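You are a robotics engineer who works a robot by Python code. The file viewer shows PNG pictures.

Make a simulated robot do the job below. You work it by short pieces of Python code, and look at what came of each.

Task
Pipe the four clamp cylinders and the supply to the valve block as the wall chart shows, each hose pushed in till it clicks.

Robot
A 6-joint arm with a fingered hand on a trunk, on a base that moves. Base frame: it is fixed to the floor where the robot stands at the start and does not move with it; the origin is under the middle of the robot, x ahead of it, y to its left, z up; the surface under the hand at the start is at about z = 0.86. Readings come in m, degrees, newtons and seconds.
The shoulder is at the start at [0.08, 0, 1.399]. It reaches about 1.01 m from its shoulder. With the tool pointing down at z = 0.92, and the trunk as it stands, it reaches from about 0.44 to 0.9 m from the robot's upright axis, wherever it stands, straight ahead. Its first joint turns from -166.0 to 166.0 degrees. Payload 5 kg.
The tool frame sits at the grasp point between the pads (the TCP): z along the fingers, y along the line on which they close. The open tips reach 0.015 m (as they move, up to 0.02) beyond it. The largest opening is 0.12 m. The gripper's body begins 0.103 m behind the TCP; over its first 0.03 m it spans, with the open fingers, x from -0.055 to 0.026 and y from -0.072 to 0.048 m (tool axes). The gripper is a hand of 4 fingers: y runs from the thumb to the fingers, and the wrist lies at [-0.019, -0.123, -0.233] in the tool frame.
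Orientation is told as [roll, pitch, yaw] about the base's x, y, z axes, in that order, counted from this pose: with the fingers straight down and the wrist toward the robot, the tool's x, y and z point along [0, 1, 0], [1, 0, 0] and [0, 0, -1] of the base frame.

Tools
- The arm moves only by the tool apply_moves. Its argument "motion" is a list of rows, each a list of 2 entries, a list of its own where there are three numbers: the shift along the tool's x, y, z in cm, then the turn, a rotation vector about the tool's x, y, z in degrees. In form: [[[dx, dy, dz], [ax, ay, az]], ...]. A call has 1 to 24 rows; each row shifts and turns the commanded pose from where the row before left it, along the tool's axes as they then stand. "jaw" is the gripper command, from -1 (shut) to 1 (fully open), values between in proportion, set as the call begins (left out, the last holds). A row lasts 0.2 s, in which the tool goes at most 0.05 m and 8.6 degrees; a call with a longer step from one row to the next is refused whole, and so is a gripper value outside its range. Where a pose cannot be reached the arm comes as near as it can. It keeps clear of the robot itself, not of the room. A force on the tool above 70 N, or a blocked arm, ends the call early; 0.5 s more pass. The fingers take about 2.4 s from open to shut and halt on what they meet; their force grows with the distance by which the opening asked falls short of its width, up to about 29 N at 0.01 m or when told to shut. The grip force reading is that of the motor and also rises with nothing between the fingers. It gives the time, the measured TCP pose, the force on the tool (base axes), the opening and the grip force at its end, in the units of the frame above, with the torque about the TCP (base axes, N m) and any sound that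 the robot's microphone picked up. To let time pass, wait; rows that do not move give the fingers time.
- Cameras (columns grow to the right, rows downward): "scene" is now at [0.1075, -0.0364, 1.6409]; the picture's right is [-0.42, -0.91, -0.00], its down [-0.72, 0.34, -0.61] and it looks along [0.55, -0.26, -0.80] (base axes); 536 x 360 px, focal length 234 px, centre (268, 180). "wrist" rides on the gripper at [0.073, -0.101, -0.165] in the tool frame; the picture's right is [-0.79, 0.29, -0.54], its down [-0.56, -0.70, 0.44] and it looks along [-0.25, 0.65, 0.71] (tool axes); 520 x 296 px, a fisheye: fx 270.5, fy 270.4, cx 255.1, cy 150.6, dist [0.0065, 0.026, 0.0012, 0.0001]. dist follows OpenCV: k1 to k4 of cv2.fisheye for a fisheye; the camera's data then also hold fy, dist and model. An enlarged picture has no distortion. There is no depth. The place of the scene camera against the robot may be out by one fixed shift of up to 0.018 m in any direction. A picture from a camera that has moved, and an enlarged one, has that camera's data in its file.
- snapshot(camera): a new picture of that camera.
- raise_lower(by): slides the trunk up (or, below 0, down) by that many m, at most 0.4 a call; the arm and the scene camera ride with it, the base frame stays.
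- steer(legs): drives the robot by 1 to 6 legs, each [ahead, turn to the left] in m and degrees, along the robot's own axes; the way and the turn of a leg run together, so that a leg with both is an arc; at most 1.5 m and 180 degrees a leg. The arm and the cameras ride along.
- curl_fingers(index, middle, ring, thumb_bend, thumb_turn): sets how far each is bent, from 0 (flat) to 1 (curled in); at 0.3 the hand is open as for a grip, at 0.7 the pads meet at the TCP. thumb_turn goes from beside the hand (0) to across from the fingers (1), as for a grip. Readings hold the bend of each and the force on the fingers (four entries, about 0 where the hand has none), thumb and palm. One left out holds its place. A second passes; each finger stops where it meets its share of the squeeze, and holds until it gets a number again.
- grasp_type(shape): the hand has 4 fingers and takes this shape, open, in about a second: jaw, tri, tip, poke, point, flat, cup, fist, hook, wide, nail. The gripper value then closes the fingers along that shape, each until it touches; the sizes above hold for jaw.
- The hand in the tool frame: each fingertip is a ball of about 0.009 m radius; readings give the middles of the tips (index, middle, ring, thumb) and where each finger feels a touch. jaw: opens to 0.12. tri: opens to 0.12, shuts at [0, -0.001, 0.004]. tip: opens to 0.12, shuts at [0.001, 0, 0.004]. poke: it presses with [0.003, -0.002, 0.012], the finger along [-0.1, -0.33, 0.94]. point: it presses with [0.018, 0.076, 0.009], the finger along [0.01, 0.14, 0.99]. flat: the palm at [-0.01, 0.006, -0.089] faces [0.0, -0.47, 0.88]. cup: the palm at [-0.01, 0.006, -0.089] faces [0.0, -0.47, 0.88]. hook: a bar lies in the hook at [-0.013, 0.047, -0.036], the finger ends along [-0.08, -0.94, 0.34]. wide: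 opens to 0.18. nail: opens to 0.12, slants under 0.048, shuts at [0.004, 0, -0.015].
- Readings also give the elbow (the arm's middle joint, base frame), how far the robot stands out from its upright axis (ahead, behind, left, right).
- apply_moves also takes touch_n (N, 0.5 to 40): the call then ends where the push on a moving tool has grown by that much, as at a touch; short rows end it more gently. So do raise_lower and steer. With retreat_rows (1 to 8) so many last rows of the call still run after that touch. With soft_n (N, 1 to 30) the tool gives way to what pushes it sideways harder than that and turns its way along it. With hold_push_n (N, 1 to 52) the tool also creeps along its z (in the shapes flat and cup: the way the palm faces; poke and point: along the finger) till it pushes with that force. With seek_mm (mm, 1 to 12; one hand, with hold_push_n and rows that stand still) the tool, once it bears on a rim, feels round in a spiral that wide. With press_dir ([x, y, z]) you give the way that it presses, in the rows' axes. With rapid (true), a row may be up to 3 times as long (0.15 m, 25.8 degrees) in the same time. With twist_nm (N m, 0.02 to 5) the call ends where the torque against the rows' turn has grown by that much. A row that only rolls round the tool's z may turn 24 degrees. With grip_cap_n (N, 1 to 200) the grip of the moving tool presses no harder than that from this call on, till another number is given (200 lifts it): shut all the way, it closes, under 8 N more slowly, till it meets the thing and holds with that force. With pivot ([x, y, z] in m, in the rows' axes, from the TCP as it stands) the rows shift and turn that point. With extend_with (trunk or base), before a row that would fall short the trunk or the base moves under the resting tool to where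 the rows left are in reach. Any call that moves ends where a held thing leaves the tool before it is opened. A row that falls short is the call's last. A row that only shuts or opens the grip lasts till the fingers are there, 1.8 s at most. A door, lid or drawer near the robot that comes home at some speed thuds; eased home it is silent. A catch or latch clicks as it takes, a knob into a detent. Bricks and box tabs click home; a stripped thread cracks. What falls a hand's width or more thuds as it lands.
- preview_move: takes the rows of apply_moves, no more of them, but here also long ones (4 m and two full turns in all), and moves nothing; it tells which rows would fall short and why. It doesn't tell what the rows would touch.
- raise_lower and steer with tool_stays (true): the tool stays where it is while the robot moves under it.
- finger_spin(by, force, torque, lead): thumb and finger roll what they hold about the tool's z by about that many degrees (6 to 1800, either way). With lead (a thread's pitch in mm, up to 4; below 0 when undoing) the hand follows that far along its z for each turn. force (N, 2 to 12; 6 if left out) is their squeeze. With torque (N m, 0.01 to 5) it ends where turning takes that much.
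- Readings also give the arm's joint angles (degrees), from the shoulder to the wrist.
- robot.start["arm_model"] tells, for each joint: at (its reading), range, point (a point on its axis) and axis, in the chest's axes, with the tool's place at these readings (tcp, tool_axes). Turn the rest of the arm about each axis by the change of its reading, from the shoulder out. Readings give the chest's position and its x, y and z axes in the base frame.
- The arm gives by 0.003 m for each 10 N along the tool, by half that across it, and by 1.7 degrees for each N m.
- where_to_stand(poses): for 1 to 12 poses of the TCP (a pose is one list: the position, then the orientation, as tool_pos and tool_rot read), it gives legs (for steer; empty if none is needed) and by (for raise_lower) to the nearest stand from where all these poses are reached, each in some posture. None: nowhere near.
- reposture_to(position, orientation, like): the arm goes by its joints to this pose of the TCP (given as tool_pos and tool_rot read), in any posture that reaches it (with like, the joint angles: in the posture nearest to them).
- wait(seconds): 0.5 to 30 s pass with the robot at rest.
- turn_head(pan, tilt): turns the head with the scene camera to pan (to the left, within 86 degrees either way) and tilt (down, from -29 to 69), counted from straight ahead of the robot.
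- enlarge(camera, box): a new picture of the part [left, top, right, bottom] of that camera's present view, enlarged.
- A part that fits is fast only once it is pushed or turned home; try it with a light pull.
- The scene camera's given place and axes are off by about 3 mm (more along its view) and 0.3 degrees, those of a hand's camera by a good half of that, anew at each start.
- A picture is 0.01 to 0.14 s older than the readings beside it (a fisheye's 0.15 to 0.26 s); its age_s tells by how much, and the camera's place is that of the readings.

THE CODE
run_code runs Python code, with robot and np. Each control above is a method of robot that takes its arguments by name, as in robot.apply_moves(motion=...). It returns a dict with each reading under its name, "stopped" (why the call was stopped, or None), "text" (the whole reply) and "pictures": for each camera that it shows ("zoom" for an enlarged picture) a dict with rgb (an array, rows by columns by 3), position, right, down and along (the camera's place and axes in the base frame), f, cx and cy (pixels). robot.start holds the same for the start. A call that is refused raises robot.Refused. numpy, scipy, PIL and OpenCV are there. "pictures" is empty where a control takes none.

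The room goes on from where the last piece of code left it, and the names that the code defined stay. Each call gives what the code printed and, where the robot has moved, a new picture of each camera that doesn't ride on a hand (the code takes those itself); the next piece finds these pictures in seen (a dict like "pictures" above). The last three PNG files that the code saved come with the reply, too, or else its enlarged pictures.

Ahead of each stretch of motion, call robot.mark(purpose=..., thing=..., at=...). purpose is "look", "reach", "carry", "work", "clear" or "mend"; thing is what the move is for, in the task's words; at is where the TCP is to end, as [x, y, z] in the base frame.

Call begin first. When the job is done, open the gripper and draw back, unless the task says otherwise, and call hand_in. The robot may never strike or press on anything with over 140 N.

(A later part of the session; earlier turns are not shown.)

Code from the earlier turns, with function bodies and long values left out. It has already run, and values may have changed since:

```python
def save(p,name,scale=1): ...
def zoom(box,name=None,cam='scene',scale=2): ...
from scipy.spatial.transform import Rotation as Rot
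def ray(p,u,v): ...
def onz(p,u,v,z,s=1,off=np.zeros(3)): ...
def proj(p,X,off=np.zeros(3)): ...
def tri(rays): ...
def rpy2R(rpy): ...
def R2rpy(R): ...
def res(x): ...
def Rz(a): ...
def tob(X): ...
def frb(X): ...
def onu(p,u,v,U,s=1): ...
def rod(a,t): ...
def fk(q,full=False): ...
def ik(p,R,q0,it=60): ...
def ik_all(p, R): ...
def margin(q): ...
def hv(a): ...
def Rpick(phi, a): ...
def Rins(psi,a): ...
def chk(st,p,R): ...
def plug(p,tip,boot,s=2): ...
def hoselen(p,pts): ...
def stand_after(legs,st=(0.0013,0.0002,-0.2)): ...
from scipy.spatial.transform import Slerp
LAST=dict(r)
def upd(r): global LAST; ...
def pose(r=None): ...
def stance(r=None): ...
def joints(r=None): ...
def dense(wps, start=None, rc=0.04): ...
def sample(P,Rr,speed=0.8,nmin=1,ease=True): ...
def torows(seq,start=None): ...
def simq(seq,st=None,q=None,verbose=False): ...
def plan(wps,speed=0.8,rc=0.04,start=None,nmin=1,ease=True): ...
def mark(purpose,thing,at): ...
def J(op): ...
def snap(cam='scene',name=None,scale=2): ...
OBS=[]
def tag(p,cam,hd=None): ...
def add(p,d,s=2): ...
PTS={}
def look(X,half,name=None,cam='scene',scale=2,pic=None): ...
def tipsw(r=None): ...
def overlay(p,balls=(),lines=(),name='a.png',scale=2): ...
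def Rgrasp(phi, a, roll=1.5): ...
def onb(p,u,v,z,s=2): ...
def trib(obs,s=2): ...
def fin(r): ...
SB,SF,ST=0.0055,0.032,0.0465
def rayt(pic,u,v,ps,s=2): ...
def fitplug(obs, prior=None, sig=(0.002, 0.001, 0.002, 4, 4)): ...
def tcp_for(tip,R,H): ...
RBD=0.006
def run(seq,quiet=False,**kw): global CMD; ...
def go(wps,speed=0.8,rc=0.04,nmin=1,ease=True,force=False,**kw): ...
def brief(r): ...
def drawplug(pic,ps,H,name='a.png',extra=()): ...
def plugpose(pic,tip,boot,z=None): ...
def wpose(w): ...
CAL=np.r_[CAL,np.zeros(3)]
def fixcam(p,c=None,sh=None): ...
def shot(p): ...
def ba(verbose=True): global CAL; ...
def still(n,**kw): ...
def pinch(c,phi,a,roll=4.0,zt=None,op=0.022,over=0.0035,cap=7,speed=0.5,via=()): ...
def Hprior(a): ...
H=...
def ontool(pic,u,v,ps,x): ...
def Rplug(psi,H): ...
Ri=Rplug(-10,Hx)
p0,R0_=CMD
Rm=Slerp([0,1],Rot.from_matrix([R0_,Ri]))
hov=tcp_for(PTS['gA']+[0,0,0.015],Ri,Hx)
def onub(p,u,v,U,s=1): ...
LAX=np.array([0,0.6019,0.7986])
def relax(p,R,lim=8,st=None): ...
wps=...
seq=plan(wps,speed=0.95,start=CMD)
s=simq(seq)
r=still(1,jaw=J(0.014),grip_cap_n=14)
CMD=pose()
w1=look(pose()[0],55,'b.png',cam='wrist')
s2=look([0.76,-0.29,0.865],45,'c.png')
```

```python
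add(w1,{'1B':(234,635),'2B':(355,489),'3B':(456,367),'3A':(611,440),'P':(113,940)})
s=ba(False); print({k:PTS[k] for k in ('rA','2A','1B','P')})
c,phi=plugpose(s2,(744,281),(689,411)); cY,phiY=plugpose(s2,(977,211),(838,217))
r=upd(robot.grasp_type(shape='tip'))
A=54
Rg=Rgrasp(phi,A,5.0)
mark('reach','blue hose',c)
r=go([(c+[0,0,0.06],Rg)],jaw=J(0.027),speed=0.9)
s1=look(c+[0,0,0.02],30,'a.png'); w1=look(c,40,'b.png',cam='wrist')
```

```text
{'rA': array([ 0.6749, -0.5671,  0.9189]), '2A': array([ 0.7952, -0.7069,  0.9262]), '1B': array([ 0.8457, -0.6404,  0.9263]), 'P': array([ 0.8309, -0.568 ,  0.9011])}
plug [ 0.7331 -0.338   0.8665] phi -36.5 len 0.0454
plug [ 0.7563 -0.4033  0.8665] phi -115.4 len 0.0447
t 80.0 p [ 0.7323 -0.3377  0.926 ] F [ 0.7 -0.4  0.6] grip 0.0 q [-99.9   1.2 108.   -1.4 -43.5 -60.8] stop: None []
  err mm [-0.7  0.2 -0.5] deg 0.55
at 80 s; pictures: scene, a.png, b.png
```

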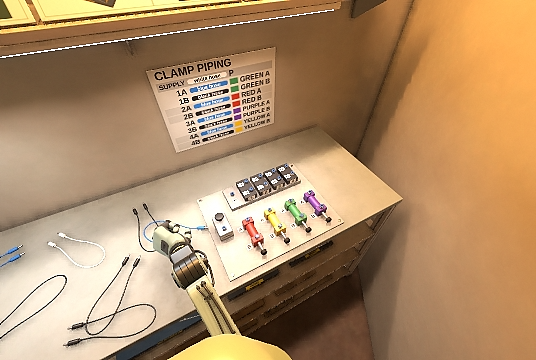

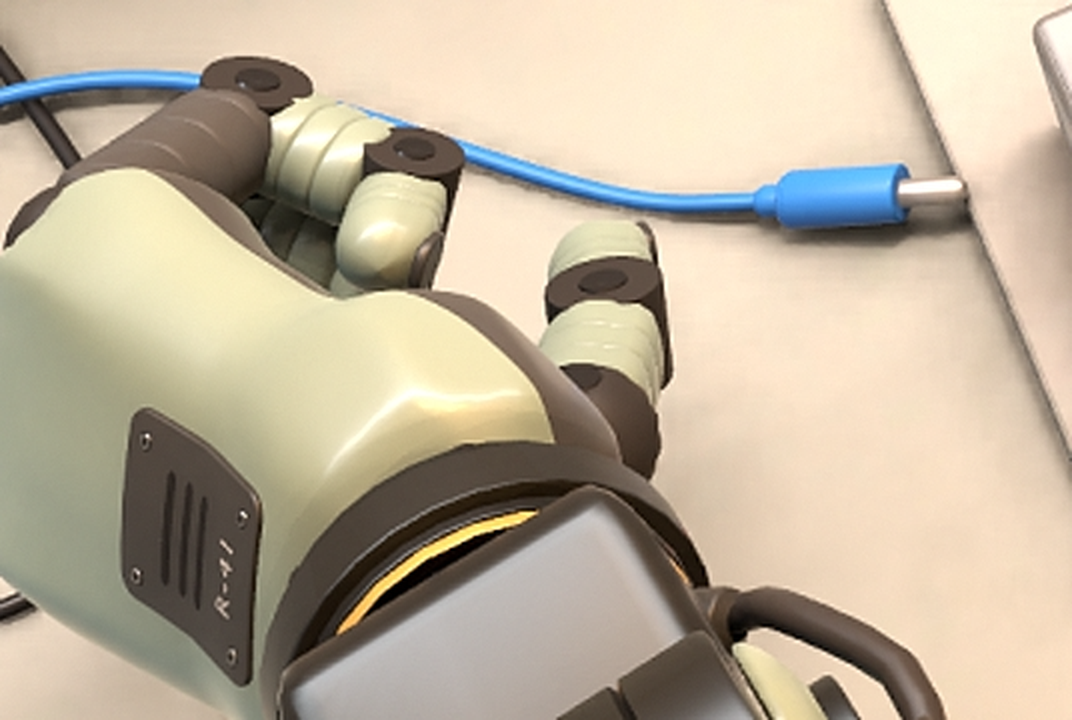

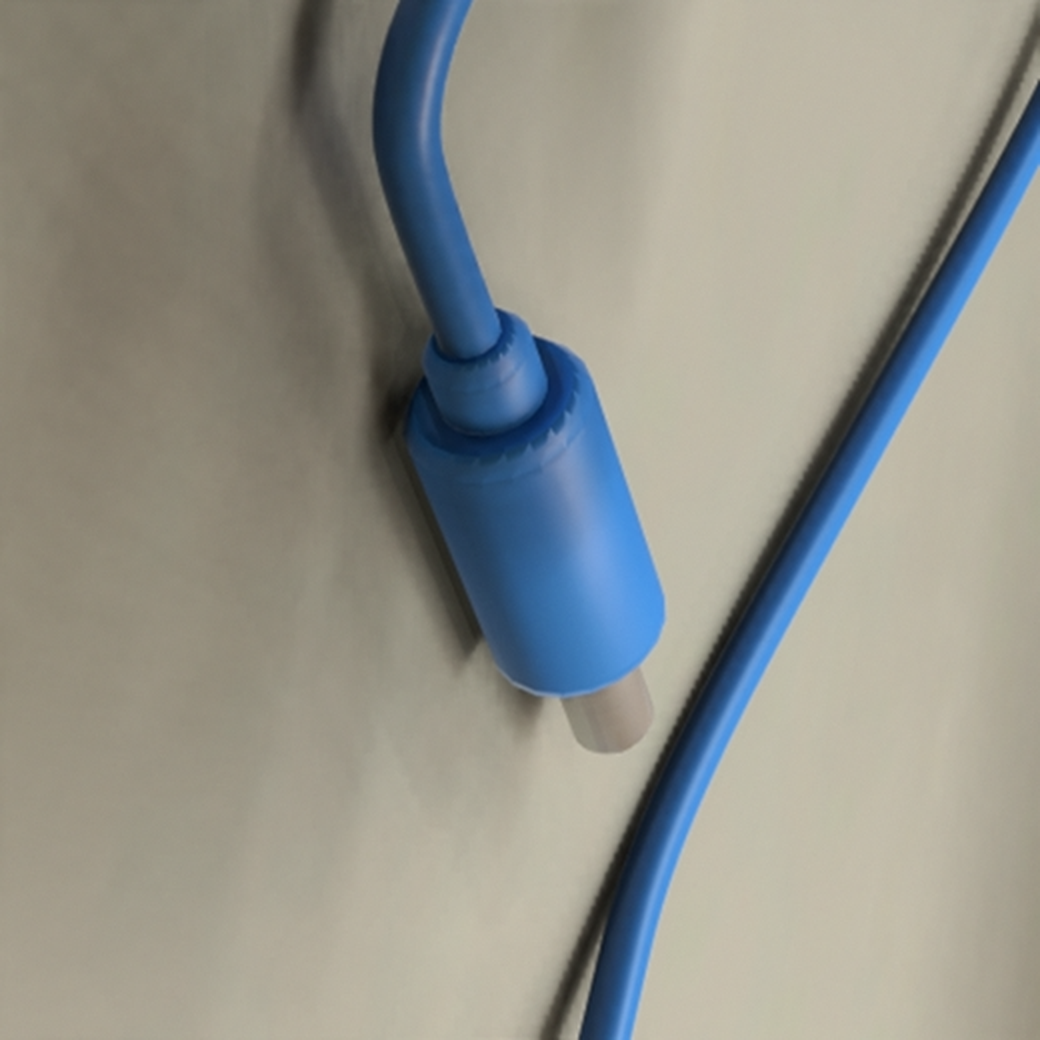

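```python
def simq(seq,st=None,q=None,verbose=False):
    st=st or stance(); q=joints() if q is None else q; Rc=Rz(st[2]); c=np.array([st[0],st[1],st[3]])
    mm=1e9; me=0; md=0; ez=9; wz=0; wall=9
    for p,R in seq:
        q2,e=ik(Rc.T@(p-c),Rc.T@R,q); md=max(md,np.abs(q2-q).max()); q=q2; mm=min(mm,margin(q)); me=max(me,e)
        pts=fk(q,True)[2]@Rc.T+c; wz=max(wz,pts[4][2])
        for t in np.linspace(0,1,6):
            X=pts[2]*(1-t)+pts[4]*t
            if X[0]>0.42: ez=min(ez,X[2])
            wall=min(wall,0.5418*(X[0]-0.487)+0.8405*(X[1]+1.2735),1.11-X[0])
        if verbose: print(np.round(p,3),np.round(q),round(e,4))
    return dict(n=len(seq),margin=round(mm,1),err=round(float(me),4),step=round(float(md),1),elbowz=round(float(ez),3),wristz=round(float(wz),3),wall=round(float(wall),3),q=np.round(q,1))
def plug2(obs_tip,obs_boot):
    ti,e1=trib(obs_tip); bo,e2=trib(obs_boot); d=ti-bo; L=np.linalg.norm(d); phi=np.degrees(np.arctan2(d[1],d[0])); c=(ti+bo)/2+d/L*(0.018-0.0225)
    print('tip',ti,e1,'boot',bo,e2,'c',c,'phi %.1f elev %.1f len %.4f'%(phi,np.degrees(np.arcsin(d[2]/L)),L)); return c,phi
c,phi=plug2([(s2,744,281),(w1,609,724)],[(s2,689,411),(w1,469,340)])
r=pinch(c,phi,54,roll=5.0,op=0.023,over=0.007,cap=14)
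p0,R0_=CMD
mark('carry','blue hose to RED A',p0+[0,0,0.035])
r=go([(p0+[0,0,0.035],R0_)],nmin=3); fin(r)
w1=look(pose()[0],40,'b.png',cam='wrist'); s1=look(pose()[0],30,'a.png')
```

```text
tip [ 0.7566 -0.3553  0.8638] [0.0012 0.0012] boot [ 0.7199 -0.3276  0.8644] [0.0005 0.0005] c [ 0.7347 -0.3387  0.8641] phi -37.1 elev -0.7 len 0.0460
t 81.3 p [ 0.7325 -0.3377  0.8719] F [-2.5 -0.1  8.6] grip 0.1 q [-100.6    0.2   99.5   -4.3  -34.   -58.3] stop: None []
  err mm [ 0.4 -0.6  5.4] deg 0.59
  tips [0.0009, 0.0199, 0.0048] [-0.0033, -0.0201, 0.0031] ff [1.9, 0.1, 0.0, 0.0, 6.3, 0.0] touch [[0.0052, 0.0226, 0.0158], None, None, [0.0002, -0.024, 0.0155]] open 0.0202 grip 0.1 F [-2.5 -0.1  8.6] z 0.8701 0.8711 t 81.3 None []
  tips [0.0034, 0.0131, 0.0061] [-0.0024, -0.0116, 0.0029] ff [17.4, 0.0, 0.1, 0.0, 9.9, 0.0] touch [[0.0039, 0.011, 0.0096], None, None, [0.0011, -0.0053, 0.0053]] open 0.0052 grip 13.8 F [-0.1  1.4  8.3] z 0.8674 0.8717 t 82.6 None []
t 83.7 p [ 0.7312 -0.3369  0.902 ] F [-0.1 -0.2  0.2] grip 6.5 q [-100.4    0.5  104.7   -3.2  -39.9  -59.3] stop: None []
  err mm [-0.9  0.2  0.5] deg 0.46
  tips [0.0016, 0.0115, 0.0046] [-0.0003, -0.0144, 0.0036] ff [6.6, 0.1, 0.1, 0.1, 6.3, 0.1] touch [[0.0037, 0.0051, 0.0067], None, None, [0.0021, -0.0072, 0.0058]] open 0.0038 grip 6.5 F [-0.1 -0.2  0.2] z 0.899 0.899 t 83.7 None []
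at 84 s; pictures: scene, b.png, a.png
```

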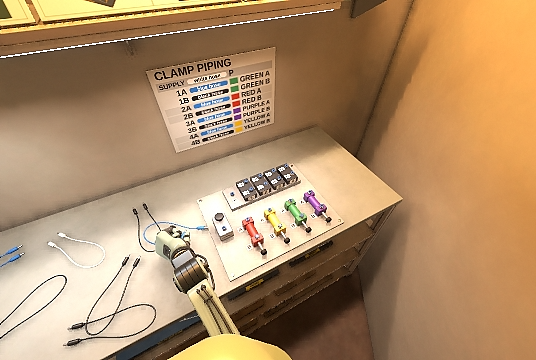

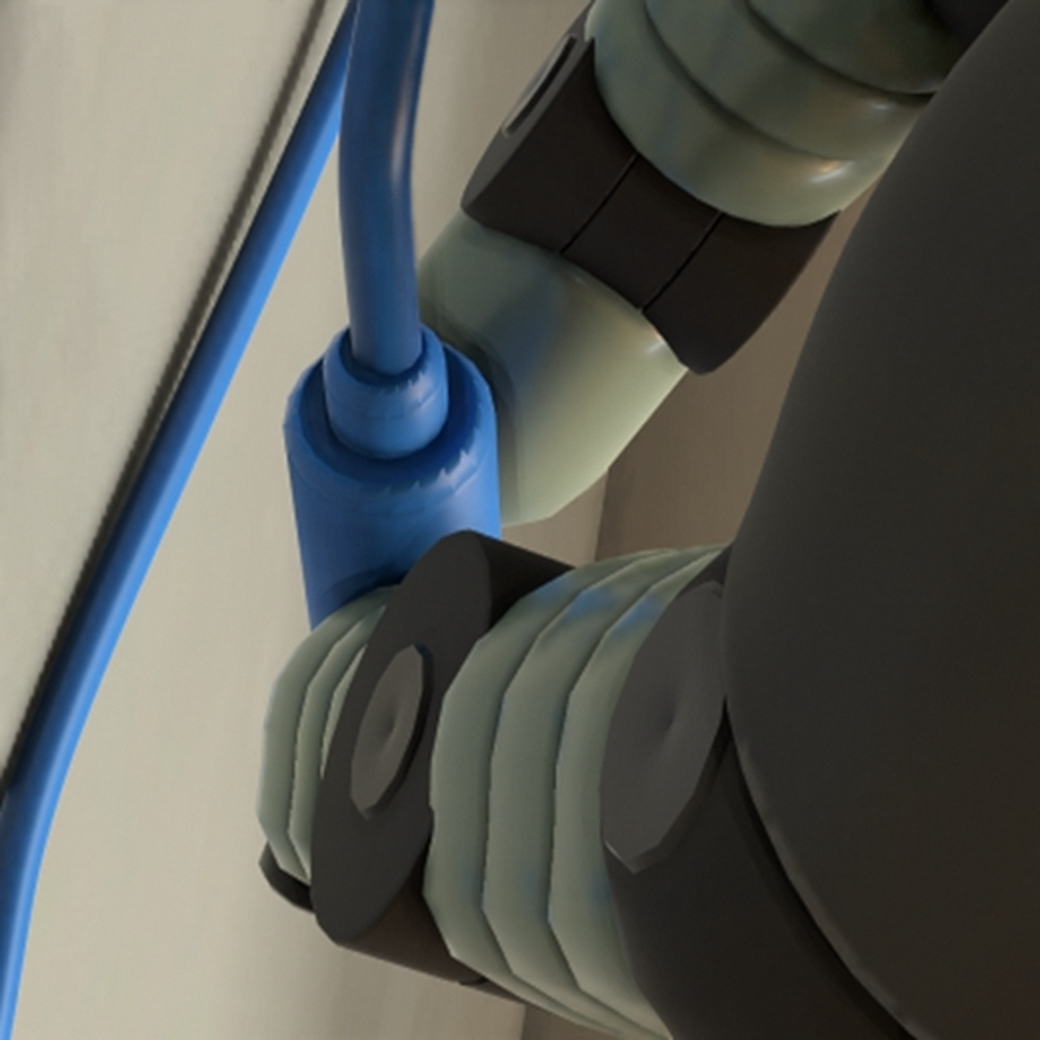

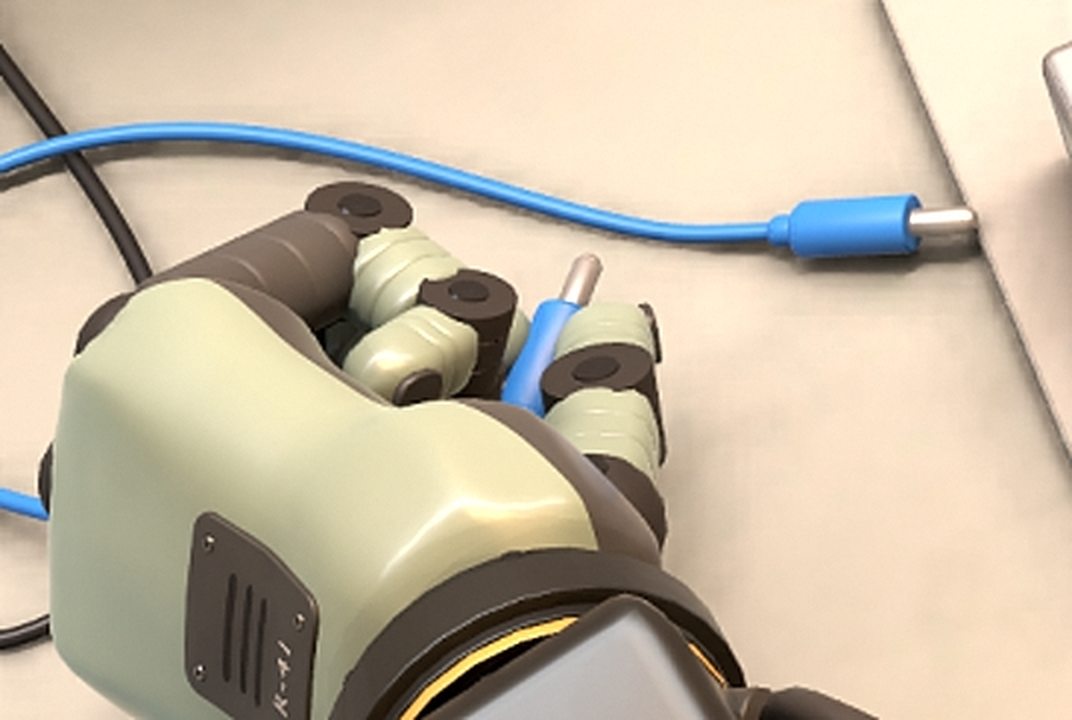

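```python
ps=wpose(w1); print(ps[0],pose()[0])
def wobs(w,boot,l1,l2,r1,r2):
    ps=wpose(w); return [(w,ps,'pt',*boot,0)]+[(w,ps,'sil',*x,RBD) for x in (l1,l2,r1,r2)]
H=fitplug([(s1,ps,'pt',589,260,0.0455),(s1,ps,'pt',569,309,SF)]+wobs(w1,(387,356),(286,428),(310,622),(496,415),(500,535)),prior=Hprior(54))
def eoff(H,mid=np.array([0.0007,0,0.0042])):
    e=np.cross([0,1,0],H[1]); e/=np.linalg.norm(e); return 'e %.1f mm, along %.1f mm'%((H[0]-mid)@e*1000,(H[0]-mid)@H[1]*1000)
print(eoff(H))
drawplug(w1,ps,H,'b.png',extra=[(ps[0]+ps[1]@np.array(LAST['fingertips'][i]),0.009,'cyan') for i in (0,3)])
```

```text
[ 0.7325 -0.3391  0.901 ] [ 0.7312 -0.3369  0.902 ]
C [0.0056 0.0005 0.0043] a 57.4 yaw 4.5 res [ 0.4  1.  -1.4  0.8  1.1 -0.5  0.8 -0.1 -0.5 -0.7  0.5 -0.1  0.1 -0.1  0.9  0.9  0.6  1. ]
e 4.2 mm, along -2.5 mm
at 84 s; pictures: b.png
```

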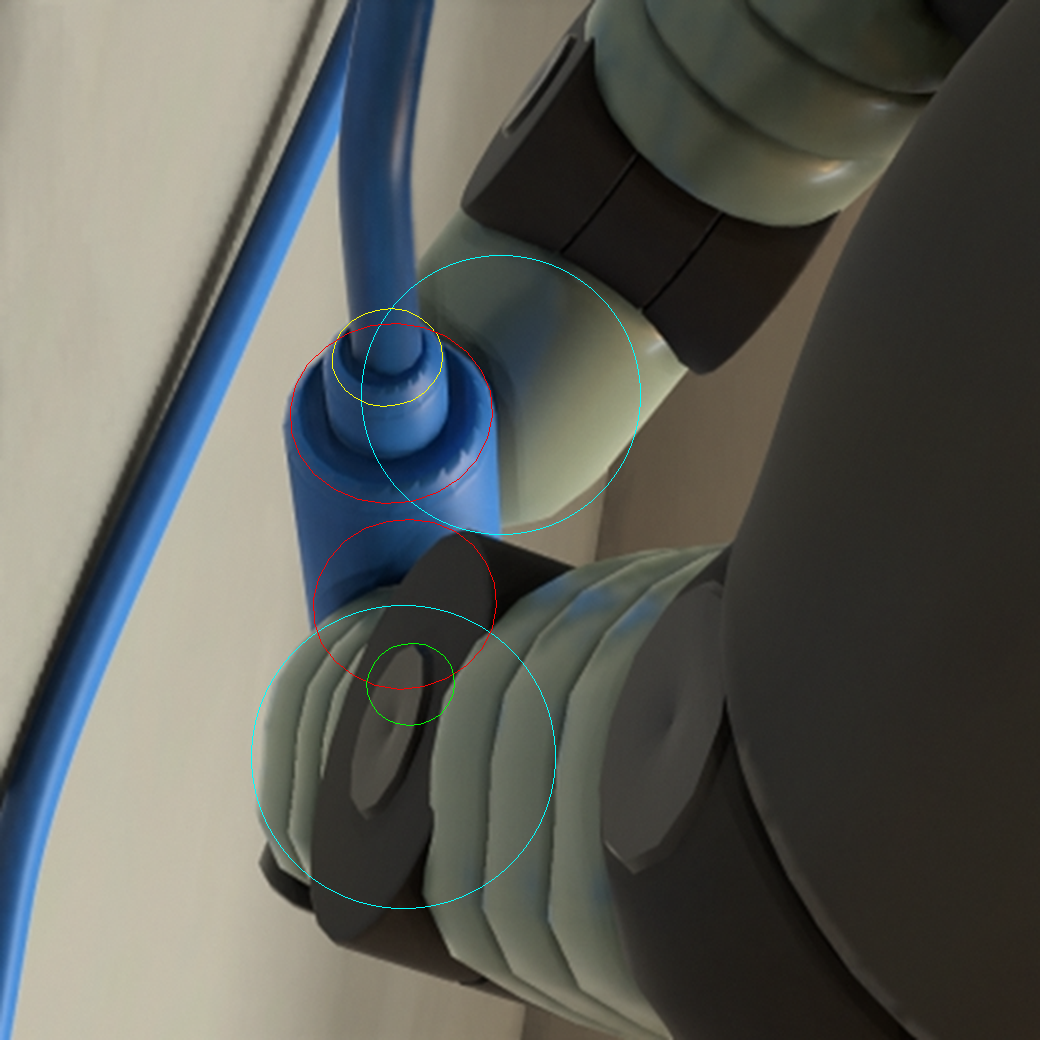

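```python
Ri=Rplug(55,H); p0,R0_=CMD
Rm=Slerp([0,1],Rot.from_matrix([R0_,Ri]))
hov=tcp_for(PTS['rA']+[0,0,0.014],Ri,H)
wps=[([0.70,-0.39,1.0],Rm(0.45).as_matrix()),([0.675,-0.52,1.0],Rm(0.9).as_matrix()),(hov,Ri)]
seq=plan(wps,speed=0.8,start=CMD); s=simq(seq); print(s)
assert s['margin']>2 and s['step']<25
mark('carry','blue hose to RED A',hov)
r=run(seq); fin(r)
w1=look(pose()[0],40,'b.png',cam='wrist')
s1=look([0.7,-0.47,0.93],60,'a.png')
Wn=tag(snap('wrist','c.png'),'wrist')
```

```text
{'n': 19, 'margin': 24.2, 'err': 0.0, 'step': 6.3, 'elbowz': 1.038, 'wristz': 1.196, 'wall': 0.54, 'q': array([-59.3,  11.5, 111. ,  23.1, -84.1,  22.2])}
t 88.5 p [ 0.6721 -0.5718  0.9599] F [ 0.1 -0.2 -0.2] grip 4.6 q [-59.4  11.7 110.4  23.1 -83.9  21.7] stop: stopped in row 19: the held thing left the tool; the commanded pose is now the measured one []
  err mm [ 1.6  0.8 -2.1] deg 0.54
  tips [0.0032, 0.007, 0.0056] [0.0, -0.0096, 0.0041] ff [0.0, 0.0, 0.0, 0.1, 0.0, 0.1] touch None open 0.0 grip 4.6 F [ 0.1 -0.2 -0.2] z 0.9563 0.9572 t 88.5 stopped in row 19: the held thing left the tool; the commanded pose is now the measured one []
at 89 s; pictures: scene, b.png, a.png, c.png
```

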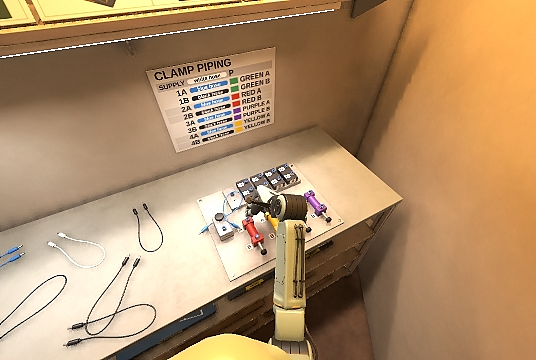

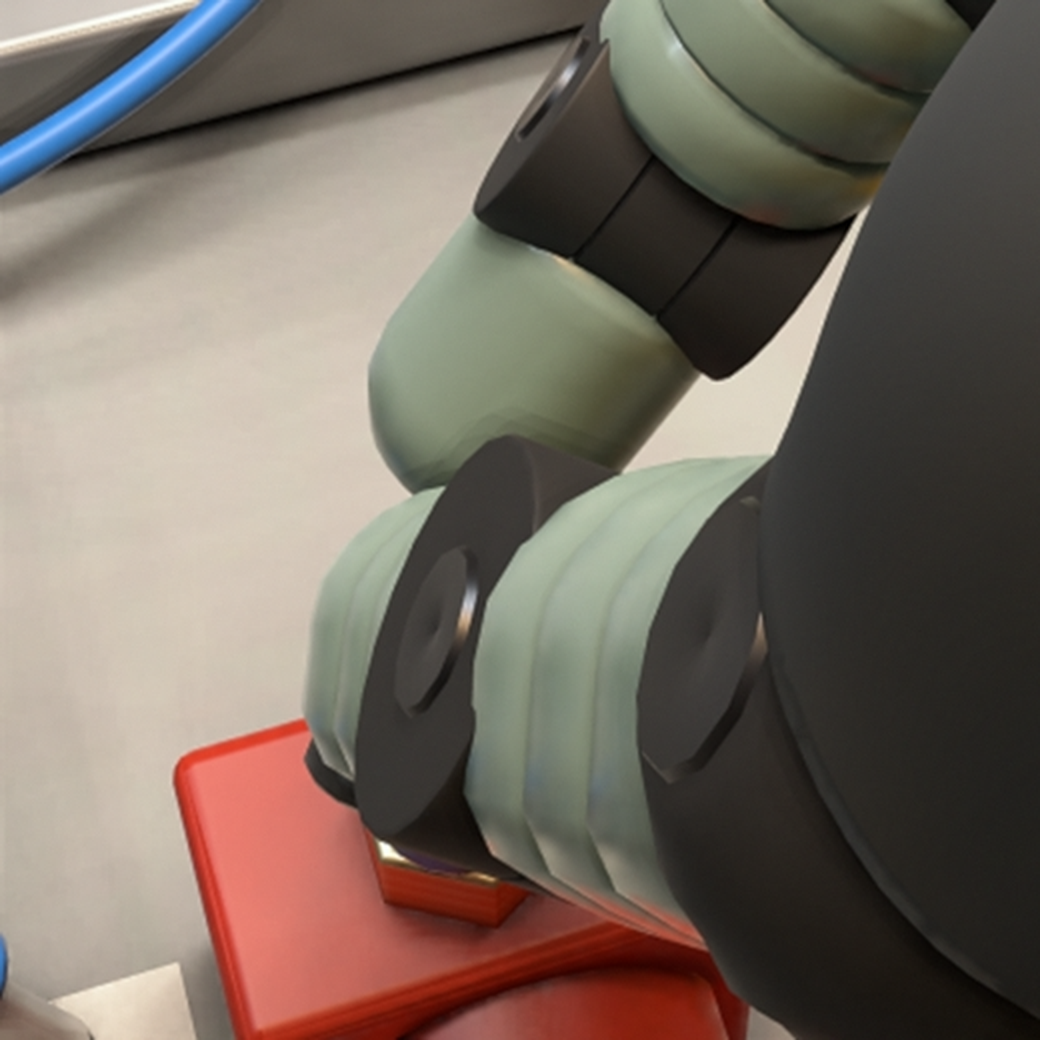

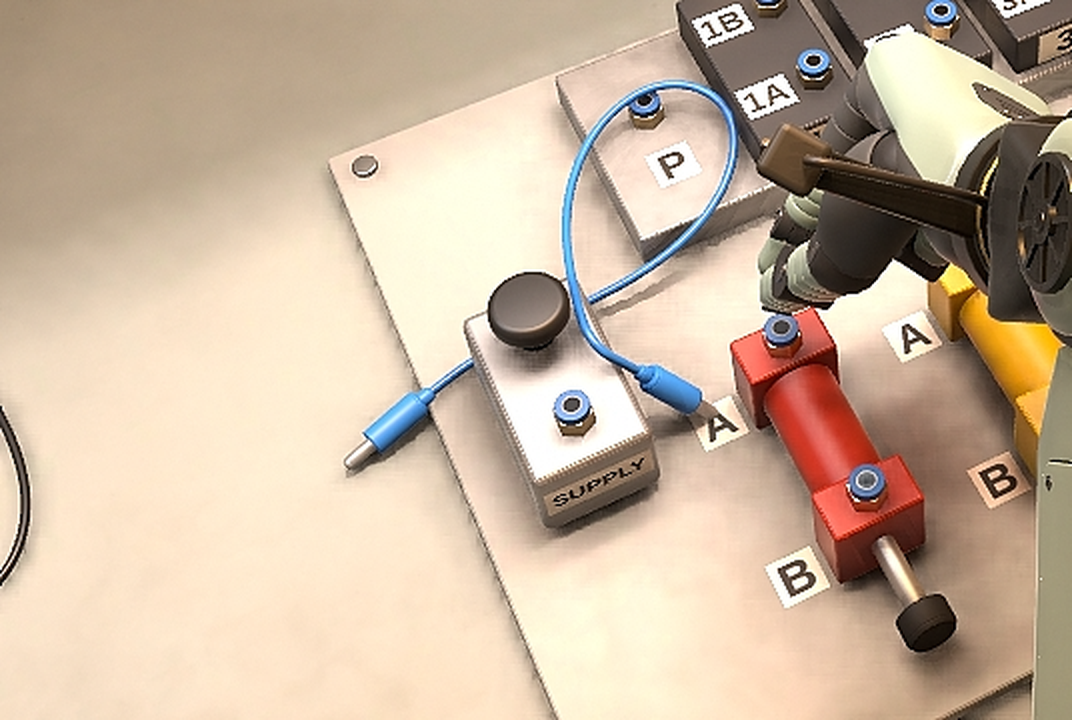

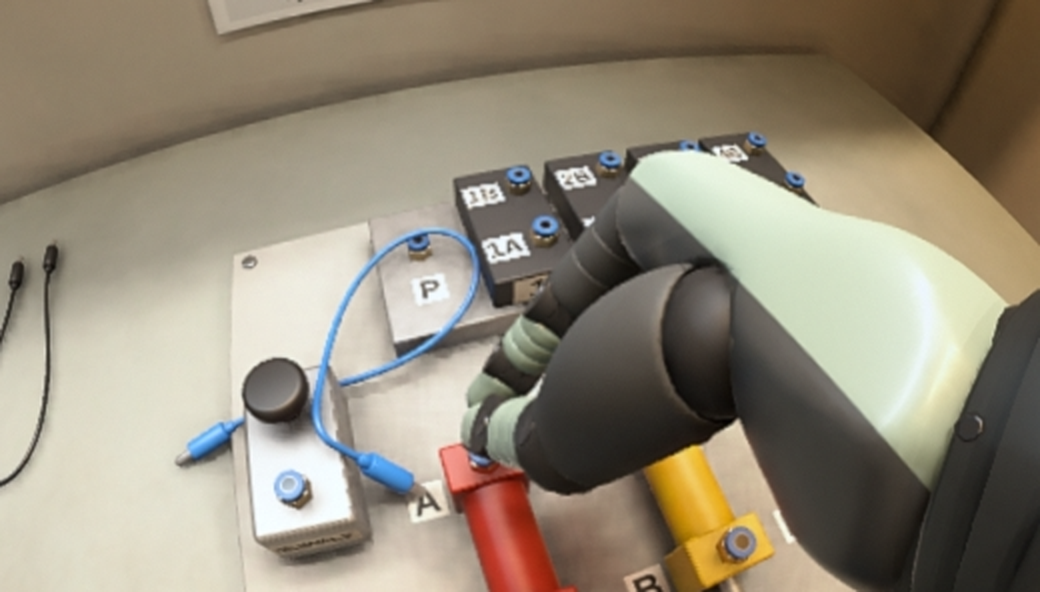

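```python
CMD=pose()
X0=np.array([0.685,-0.52,0.89])
s1=look(X0,22,'a.png'); w1=look(X0+[0.01,0.01,0],55,'b.png',cam='wrist')
w2=look([0.81,-0.64,0.92],55,'c.png',cam='wrist')
wn=[o[1] for o in OBS if o[0]=='3B' and abs(o[2]-228)<0.01][0]; psn=wpose(wn)
print('thumb IP nail',ontool(wn,378,868,psn,0.0135),'index DIP',ontool(wn,637,22,psn,0.0145))
```

```text
thumb IP nail [ 0.0135 -0.047  -0.0301] index DIP [ 0.0145  0.0322 -0.0227]
at 89 s; pictures: a.png, b.png, c.png
```

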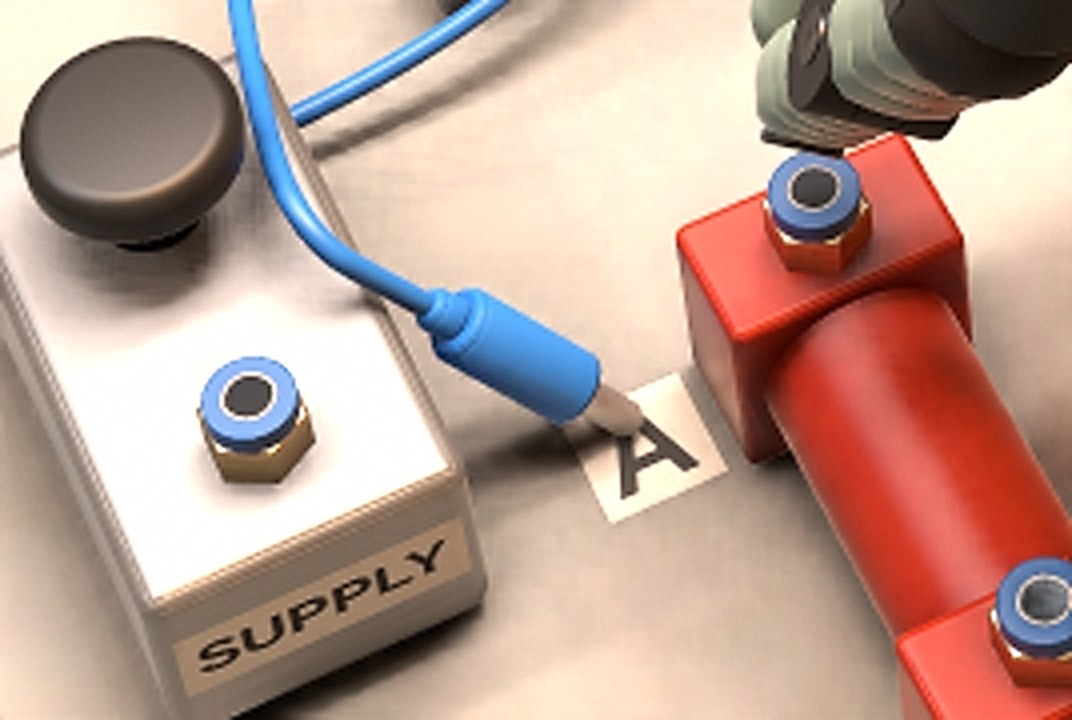

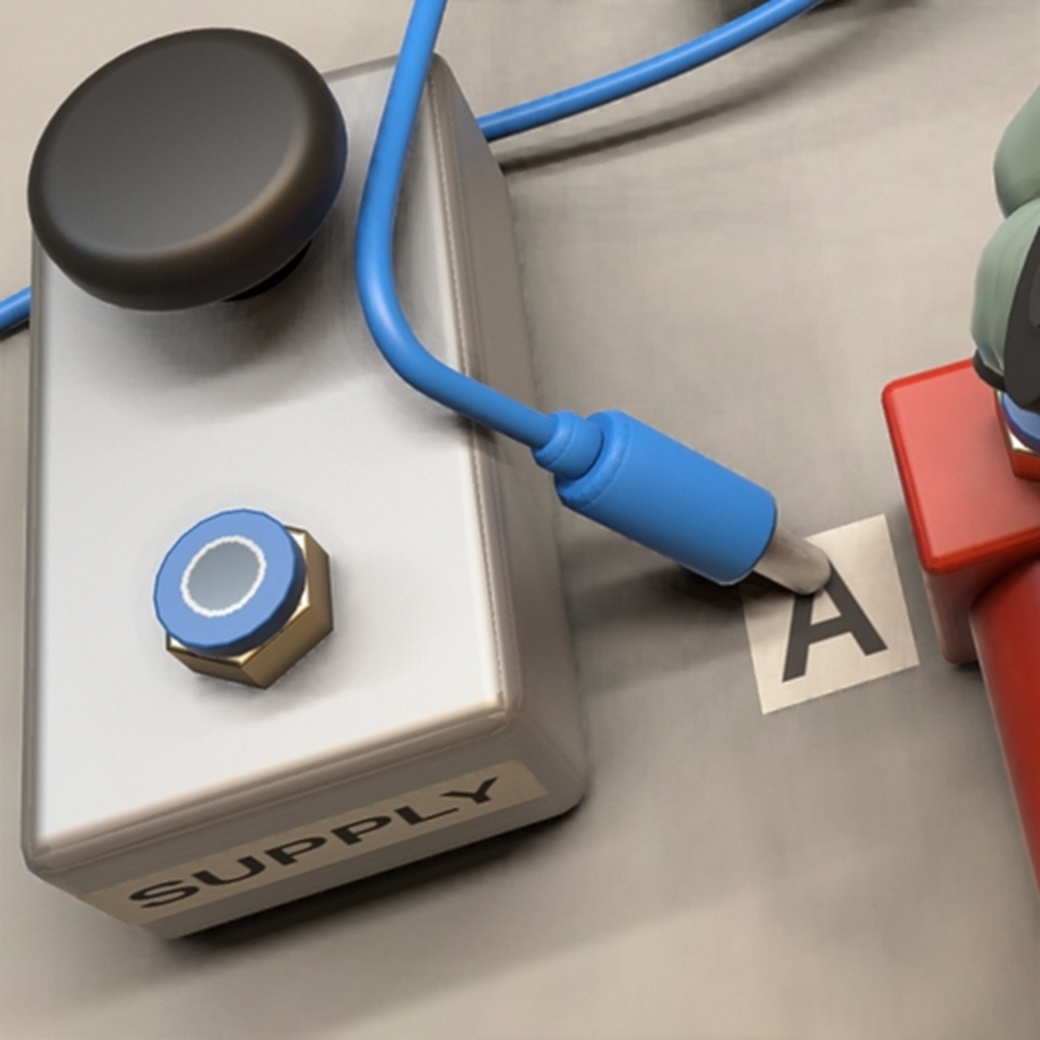

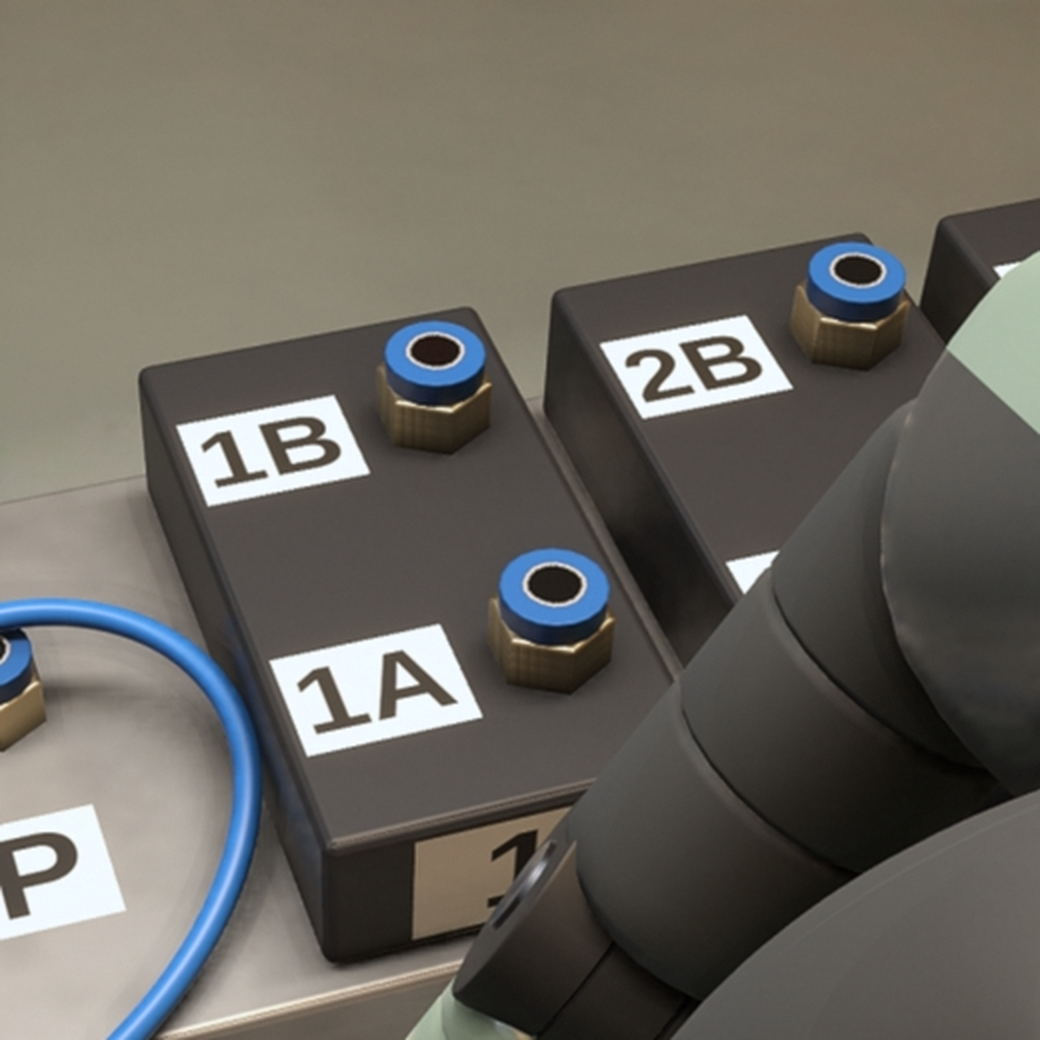

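```python
add(w1,{'S':(223,576),'labA':(830,613)}); add(w2,{'1B':(436,350),'2B':(857,270),'1A':(555,584)}); add(s1,{'S':(250,396),'rA':(815,188),'labA':(645,447)})
s=ba(False); print(CAL); print({k:PTS[k] for k in ('S','rA','yA','1A','1B','2A','2B','labA')})
ZPL=PTS['labA'][2]
ti=onb(w1,812,574,ZPL+0.0028); print('tip',ti,onb(s1,632,421,ZPL+0.0028))
o,d=ray(fixcam(w1),551/2,434/2); o=tob(o); d=tob(d)
for t in np.arange(0.2,0.3,0.0002):
    if np.linalg.norm(o+d*t-ti)<0.045: bo=o+d*t; break
print('boot',bo,trib([(w1,551,434),(s1,428,304)]))
pX=(ti-bo)/np.linalg.norm(ti-bo); print(pX,'az',np.degrees(np.arctan2(pX[1],pX[0])),'el',np.degrees(np.arcsin(pX[2])))
cX=bo+pX*0.018; print(cX)
for nm,(u,v,z) in dict(boxFR=(512,708,0.9085),boxBR=(437,57,0.9085),boxFL=(32,858,0.9085),boxFRbase=(586,795,ZPL),redBL=(886,388,0.9065),redFL=(925,568,0.9065),redFLbase=(955,661,ZPL),knob=(178,150,0.931)).items(): print(nm,onb(w1,u,v,z))
```

```text
[ 0.0017  0.0015  0.0029 -0.0007 -0.0014  0.0015 -0.0024  0.0027  0.0022  0.0015  0.0022 -0.0024  0.0012  0.0023  0.0018 -0.0076  0.004   0.0029]
{'S': array([ 0.6798, -0.4766,  0.9211]), 'rA': array([ 0.6747, -0.5672,  0.9189]), 'yA': array([ 0.6744, -0.6608,  0.9188]), '1A': array([ 0.7952, -0.6405,  0.926 ]), '1B': array([ 0.8457, -0.6407,  0.926 ]), '2A': array([ 0.7952, -0.7072,  0.926 ]), '2B': array([ 0.8454, -0.7072,  0.9261]), 'labA': array([ 0.6742, -0.5339,  0.8691])}
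tip [ 0.6787 -0.5333  0.8719] [ 0.6781 -0.5335  0.8719]
boot [ 0.6911 -0.5093  0.9078] (array([ 0.6929, -0.5087,  0.9041]), array([0.0001, 0.0001]))
[-0.2763 -0.5332 -0.7996] az -117.39530354146308 el -53.08971720999577
[ 0.6861 -0.5189  0.8934]
boxFR [ 0.6616 -0.5014  0.9085]
boxBR [ 0.7466 -0.502   0.9085]
boxFL [ 0.6618 -0.4526  0.9085]
boxFRbase [ 0.6618 -0.5013  0.8691]
redBL [ 0.6853 -0.5479  0.9065]
redFL [ 0.6632 -0.5473  0.9065]
redFLbase [ 0.6634 -0.5482  0.8691]
knob [ 0.7273 -0.4766  0.931 ]
at 89 s; pictures: none, as the robot has not moved
```

```python
def Rfrom(p,y,a):
    y=np.array(y,float); y=y-(y@p)*p; y/=np.linalg.norm(y); e=np.cross(y,p); s_,c_=np.sin(np.radians(a)),np.cos(np.radians(a))
    z=s_*p+c_*e; x=-c_*p+s_*e; return np.column_stack([x,y,z])
cX=np.array([0.6865,-0.5188,0.8928]); pX=np.array([-0.29,-0.54,-0.79]); pX/=np.linalg.norm(pX)
Rg=Rfrom(pX,[0.94,-0.03,-0.33],58); print(Rg,np.linalg.det(Rg))
MID=np.array([0.0007,-0.0008,0.0042])
tgt=cX-Rg@MID
pre=tgt-Rg[:,2]*0.045
seq=plan([(CMD[0]+[0,0.01,0.008],CMD[1]),(pre+[0,0,0.01],Rg),(pre,Rg)],speed=0.7,start=CMD,rc=0.015); print(simq(seq))
mark('mend','blue hose',tgt)
r=run(seq,jaw=J(0.022)); fin(r)
w1=look(cX,50,'b.png',cam='wrist'); s1=look(cX+[0,0,0.02],25,'a.png')
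ps=wpose(w1); print(ps[0],pose()[0],CMD[0])
Hg=(Rg.T@(cX-tgt),Rg.T@pX)
drawplug(w1,(tgt,Rg),Hg,'b.png',extra=[(tgt+Rg@np.array(LAST['fingertips'][i]),0.009,'cyan') for i in (0,3)])
```

```text
[[ 0.0222  0.9444 -0.3281]
 [ 0.9995 -0.0278 -0.0122]
 [-0.0207 -0.3277 -0.9446]] 0.9999999999999998
{'n': 12, 'margin': 11.2, 'err': 0.0, 'step': 3.7, 'elbowz': 1.092, 'wristz': 1.209, 'wall': 0.447, 'q': array([ -76.9,   28.9,   91.5,    2.6, -102.7,  -11.1])}
t 91.8 p [ 0.7013 -0.5189  0.9384] F [ 0.6 -0.5  0.5] grip 0.0 q [ -76.9   28.8   91.8    2.4 -102.7  -11.1] stop: None []
  err mm [-2.   0.1 -0.6] deg 0.27
  tips [0.001, 0.0203, 0.0047] [-0.0005, -0.0214, 0.004] ff [0.0, 0.0, 0.0, 0.1, 0.0, 0.0] touch None open 0.0217 grip 0.0 F [ 0.6 -0.5  0.5] z 0.9273 0.9416 t 91.8 None []
[ 0.7024 -0.5202  0.94  ] [ 0.7013 -0.5189  0.9384] [ 0.7034 -0.5189  0.939 ]
at 92 s; pictures: scene, a.png, b.png
```

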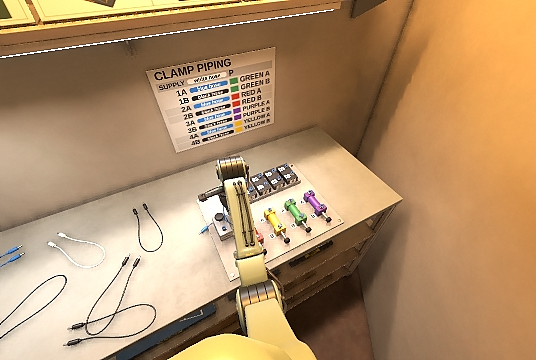

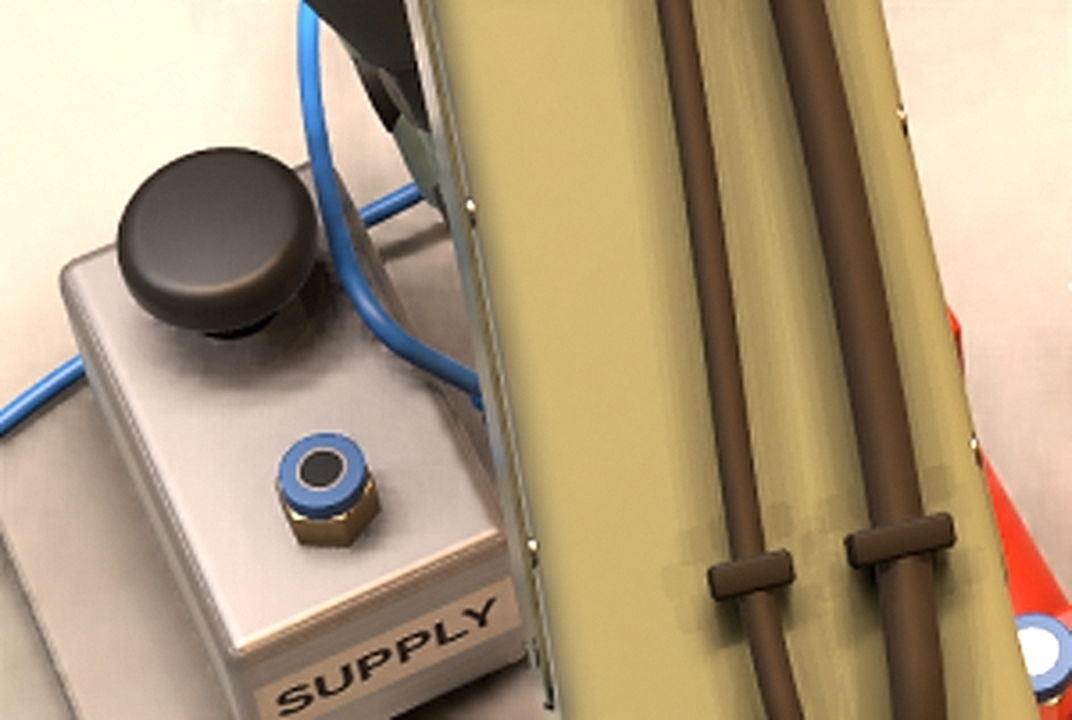

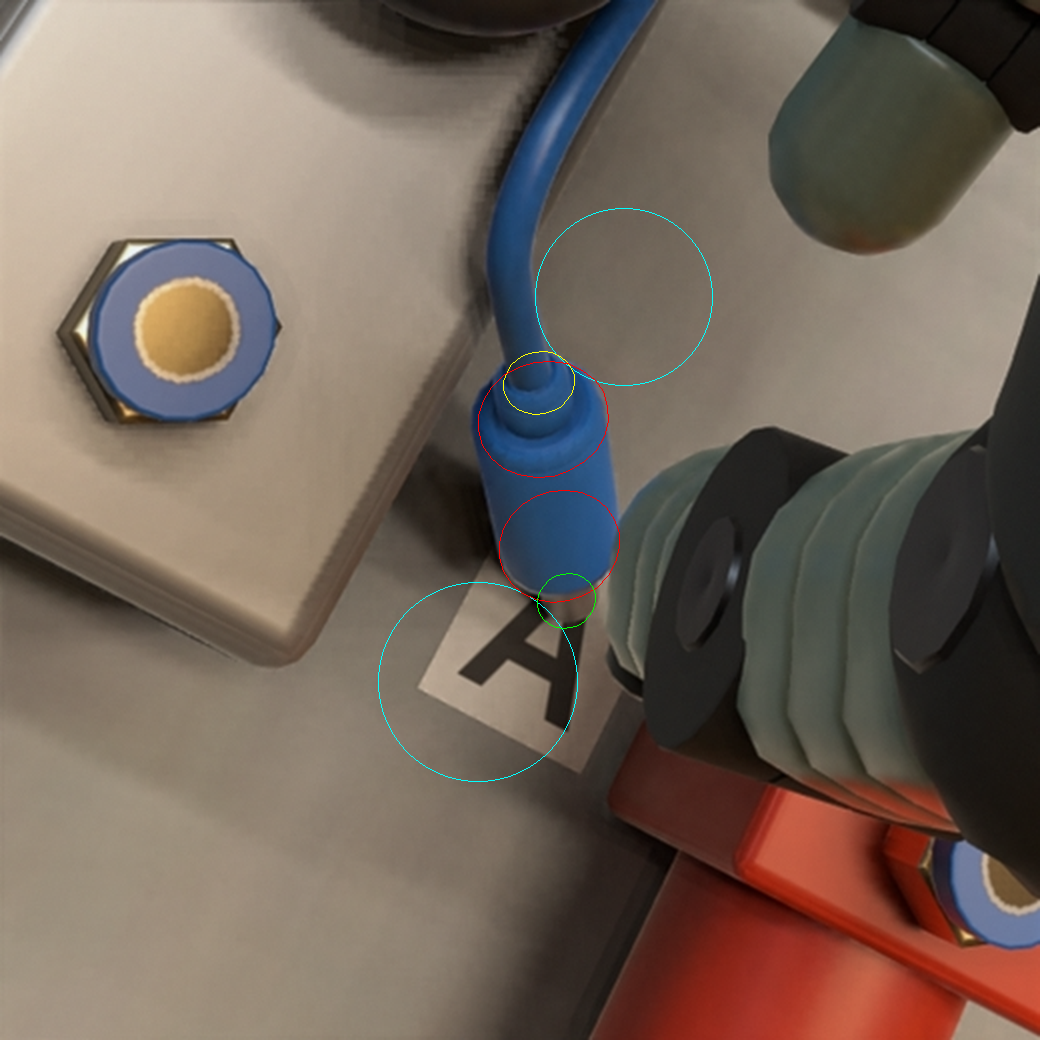

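```python
corr=CMD[0]-(ps[0]+pose()[0]+CMD[0])/3
r=go([(tgt+corr+[0,0.0003,0],Rg)],speed=0.4); fin(r)
r=still(4,jaw=-1,grip_cap_n=16); fin(r)
w1=look(pose()[0],40,'b.png',cam='wrist')
ps=wpose(w1); drawplug(w1,ps,Hg,'b.png')
```

```text
t 93.0 p [ 0.6894 -0.5191  0.898 ] F [-0.4  0.9  0.3] grip 0.1 q [-76.5  24.8  90.9   2.6 -97.8 -11.6] stop: None []
  err mm [-0.2 -0.3  1.6] deg 0.26
  tips [0.001, 0.0203, 0.0047] [-0.0005, -0.0214, 0.004] ff [0.1, 0.0, 0.0, 0.0, 0.0, 0.0] touch None open 0.0217 grip 0.1 F [-0.4  0.9  0.3] z 0.8869 0.9012 t 93.0 None []
  tips [0.0014, 0.0118, 0.0044] [0.0002, -0.0122, 0.0028] ff [14.7, 0.0, 0.1, 0.0, 13.4, 0.0] touch [[0.0031, 0.006, 0.0052], None, None, [0.002, -0.0066, 0.0054]] open 0.009 grip 16.3 F [ 0.2 -0.2 -0. ] z 0.8902 0.8995 t 94.9 None []
at 95 s; pictures: scene, b.png
```

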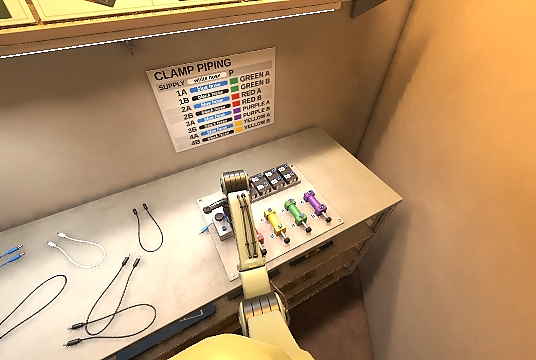

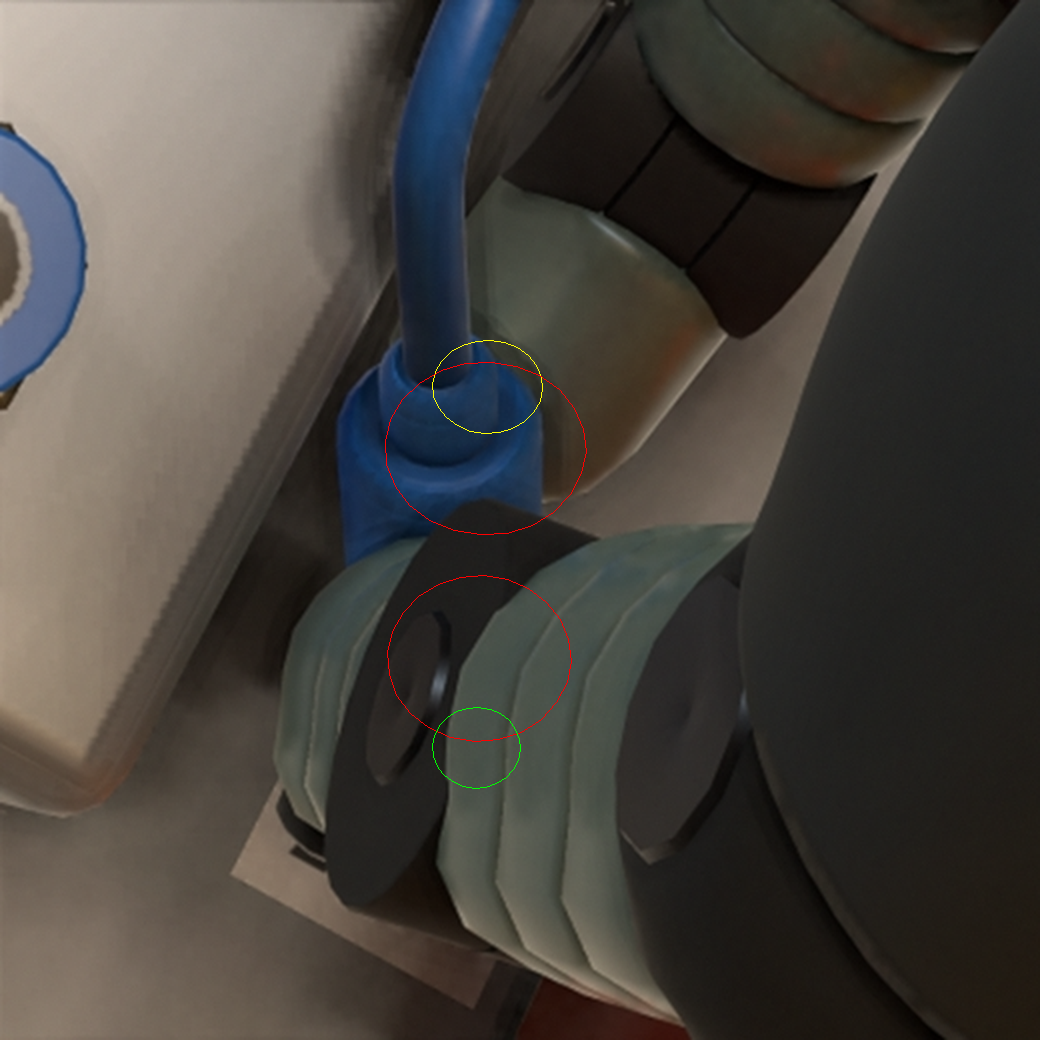

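```python
H=fitplug(wobs(w1,(438,368),(338,440),(346,562),(542,420),(542,512)),prior=Hg,sig=(0.004,0.0007,0.003,6,4)); print(eoff(H))
drawplug(w1,ps,H,'b.png',extra=[(ps[0]+ps[1]@np.array(x),rr,'cyan') for x,rr in (([0.0012,0.0118,0.005],0.0083),([0.0,-0.0122,0.0033],0.0095))])
print(robot.wait.__doc__ if hasattr(robot.wait,'__doc__') else '')
```

```text
C [ 0.0033 -0.0009  0.005 ] a 56.7 yaw -0.0 res [ 0.6 -0.2 -0.2 -0.2 -0.   0.   0.1 -0.1  0.3  0.4  0.2  0.5]
e 2.6 mm, along -0.7 mm
None
at 95 s; pictures: b.png
```

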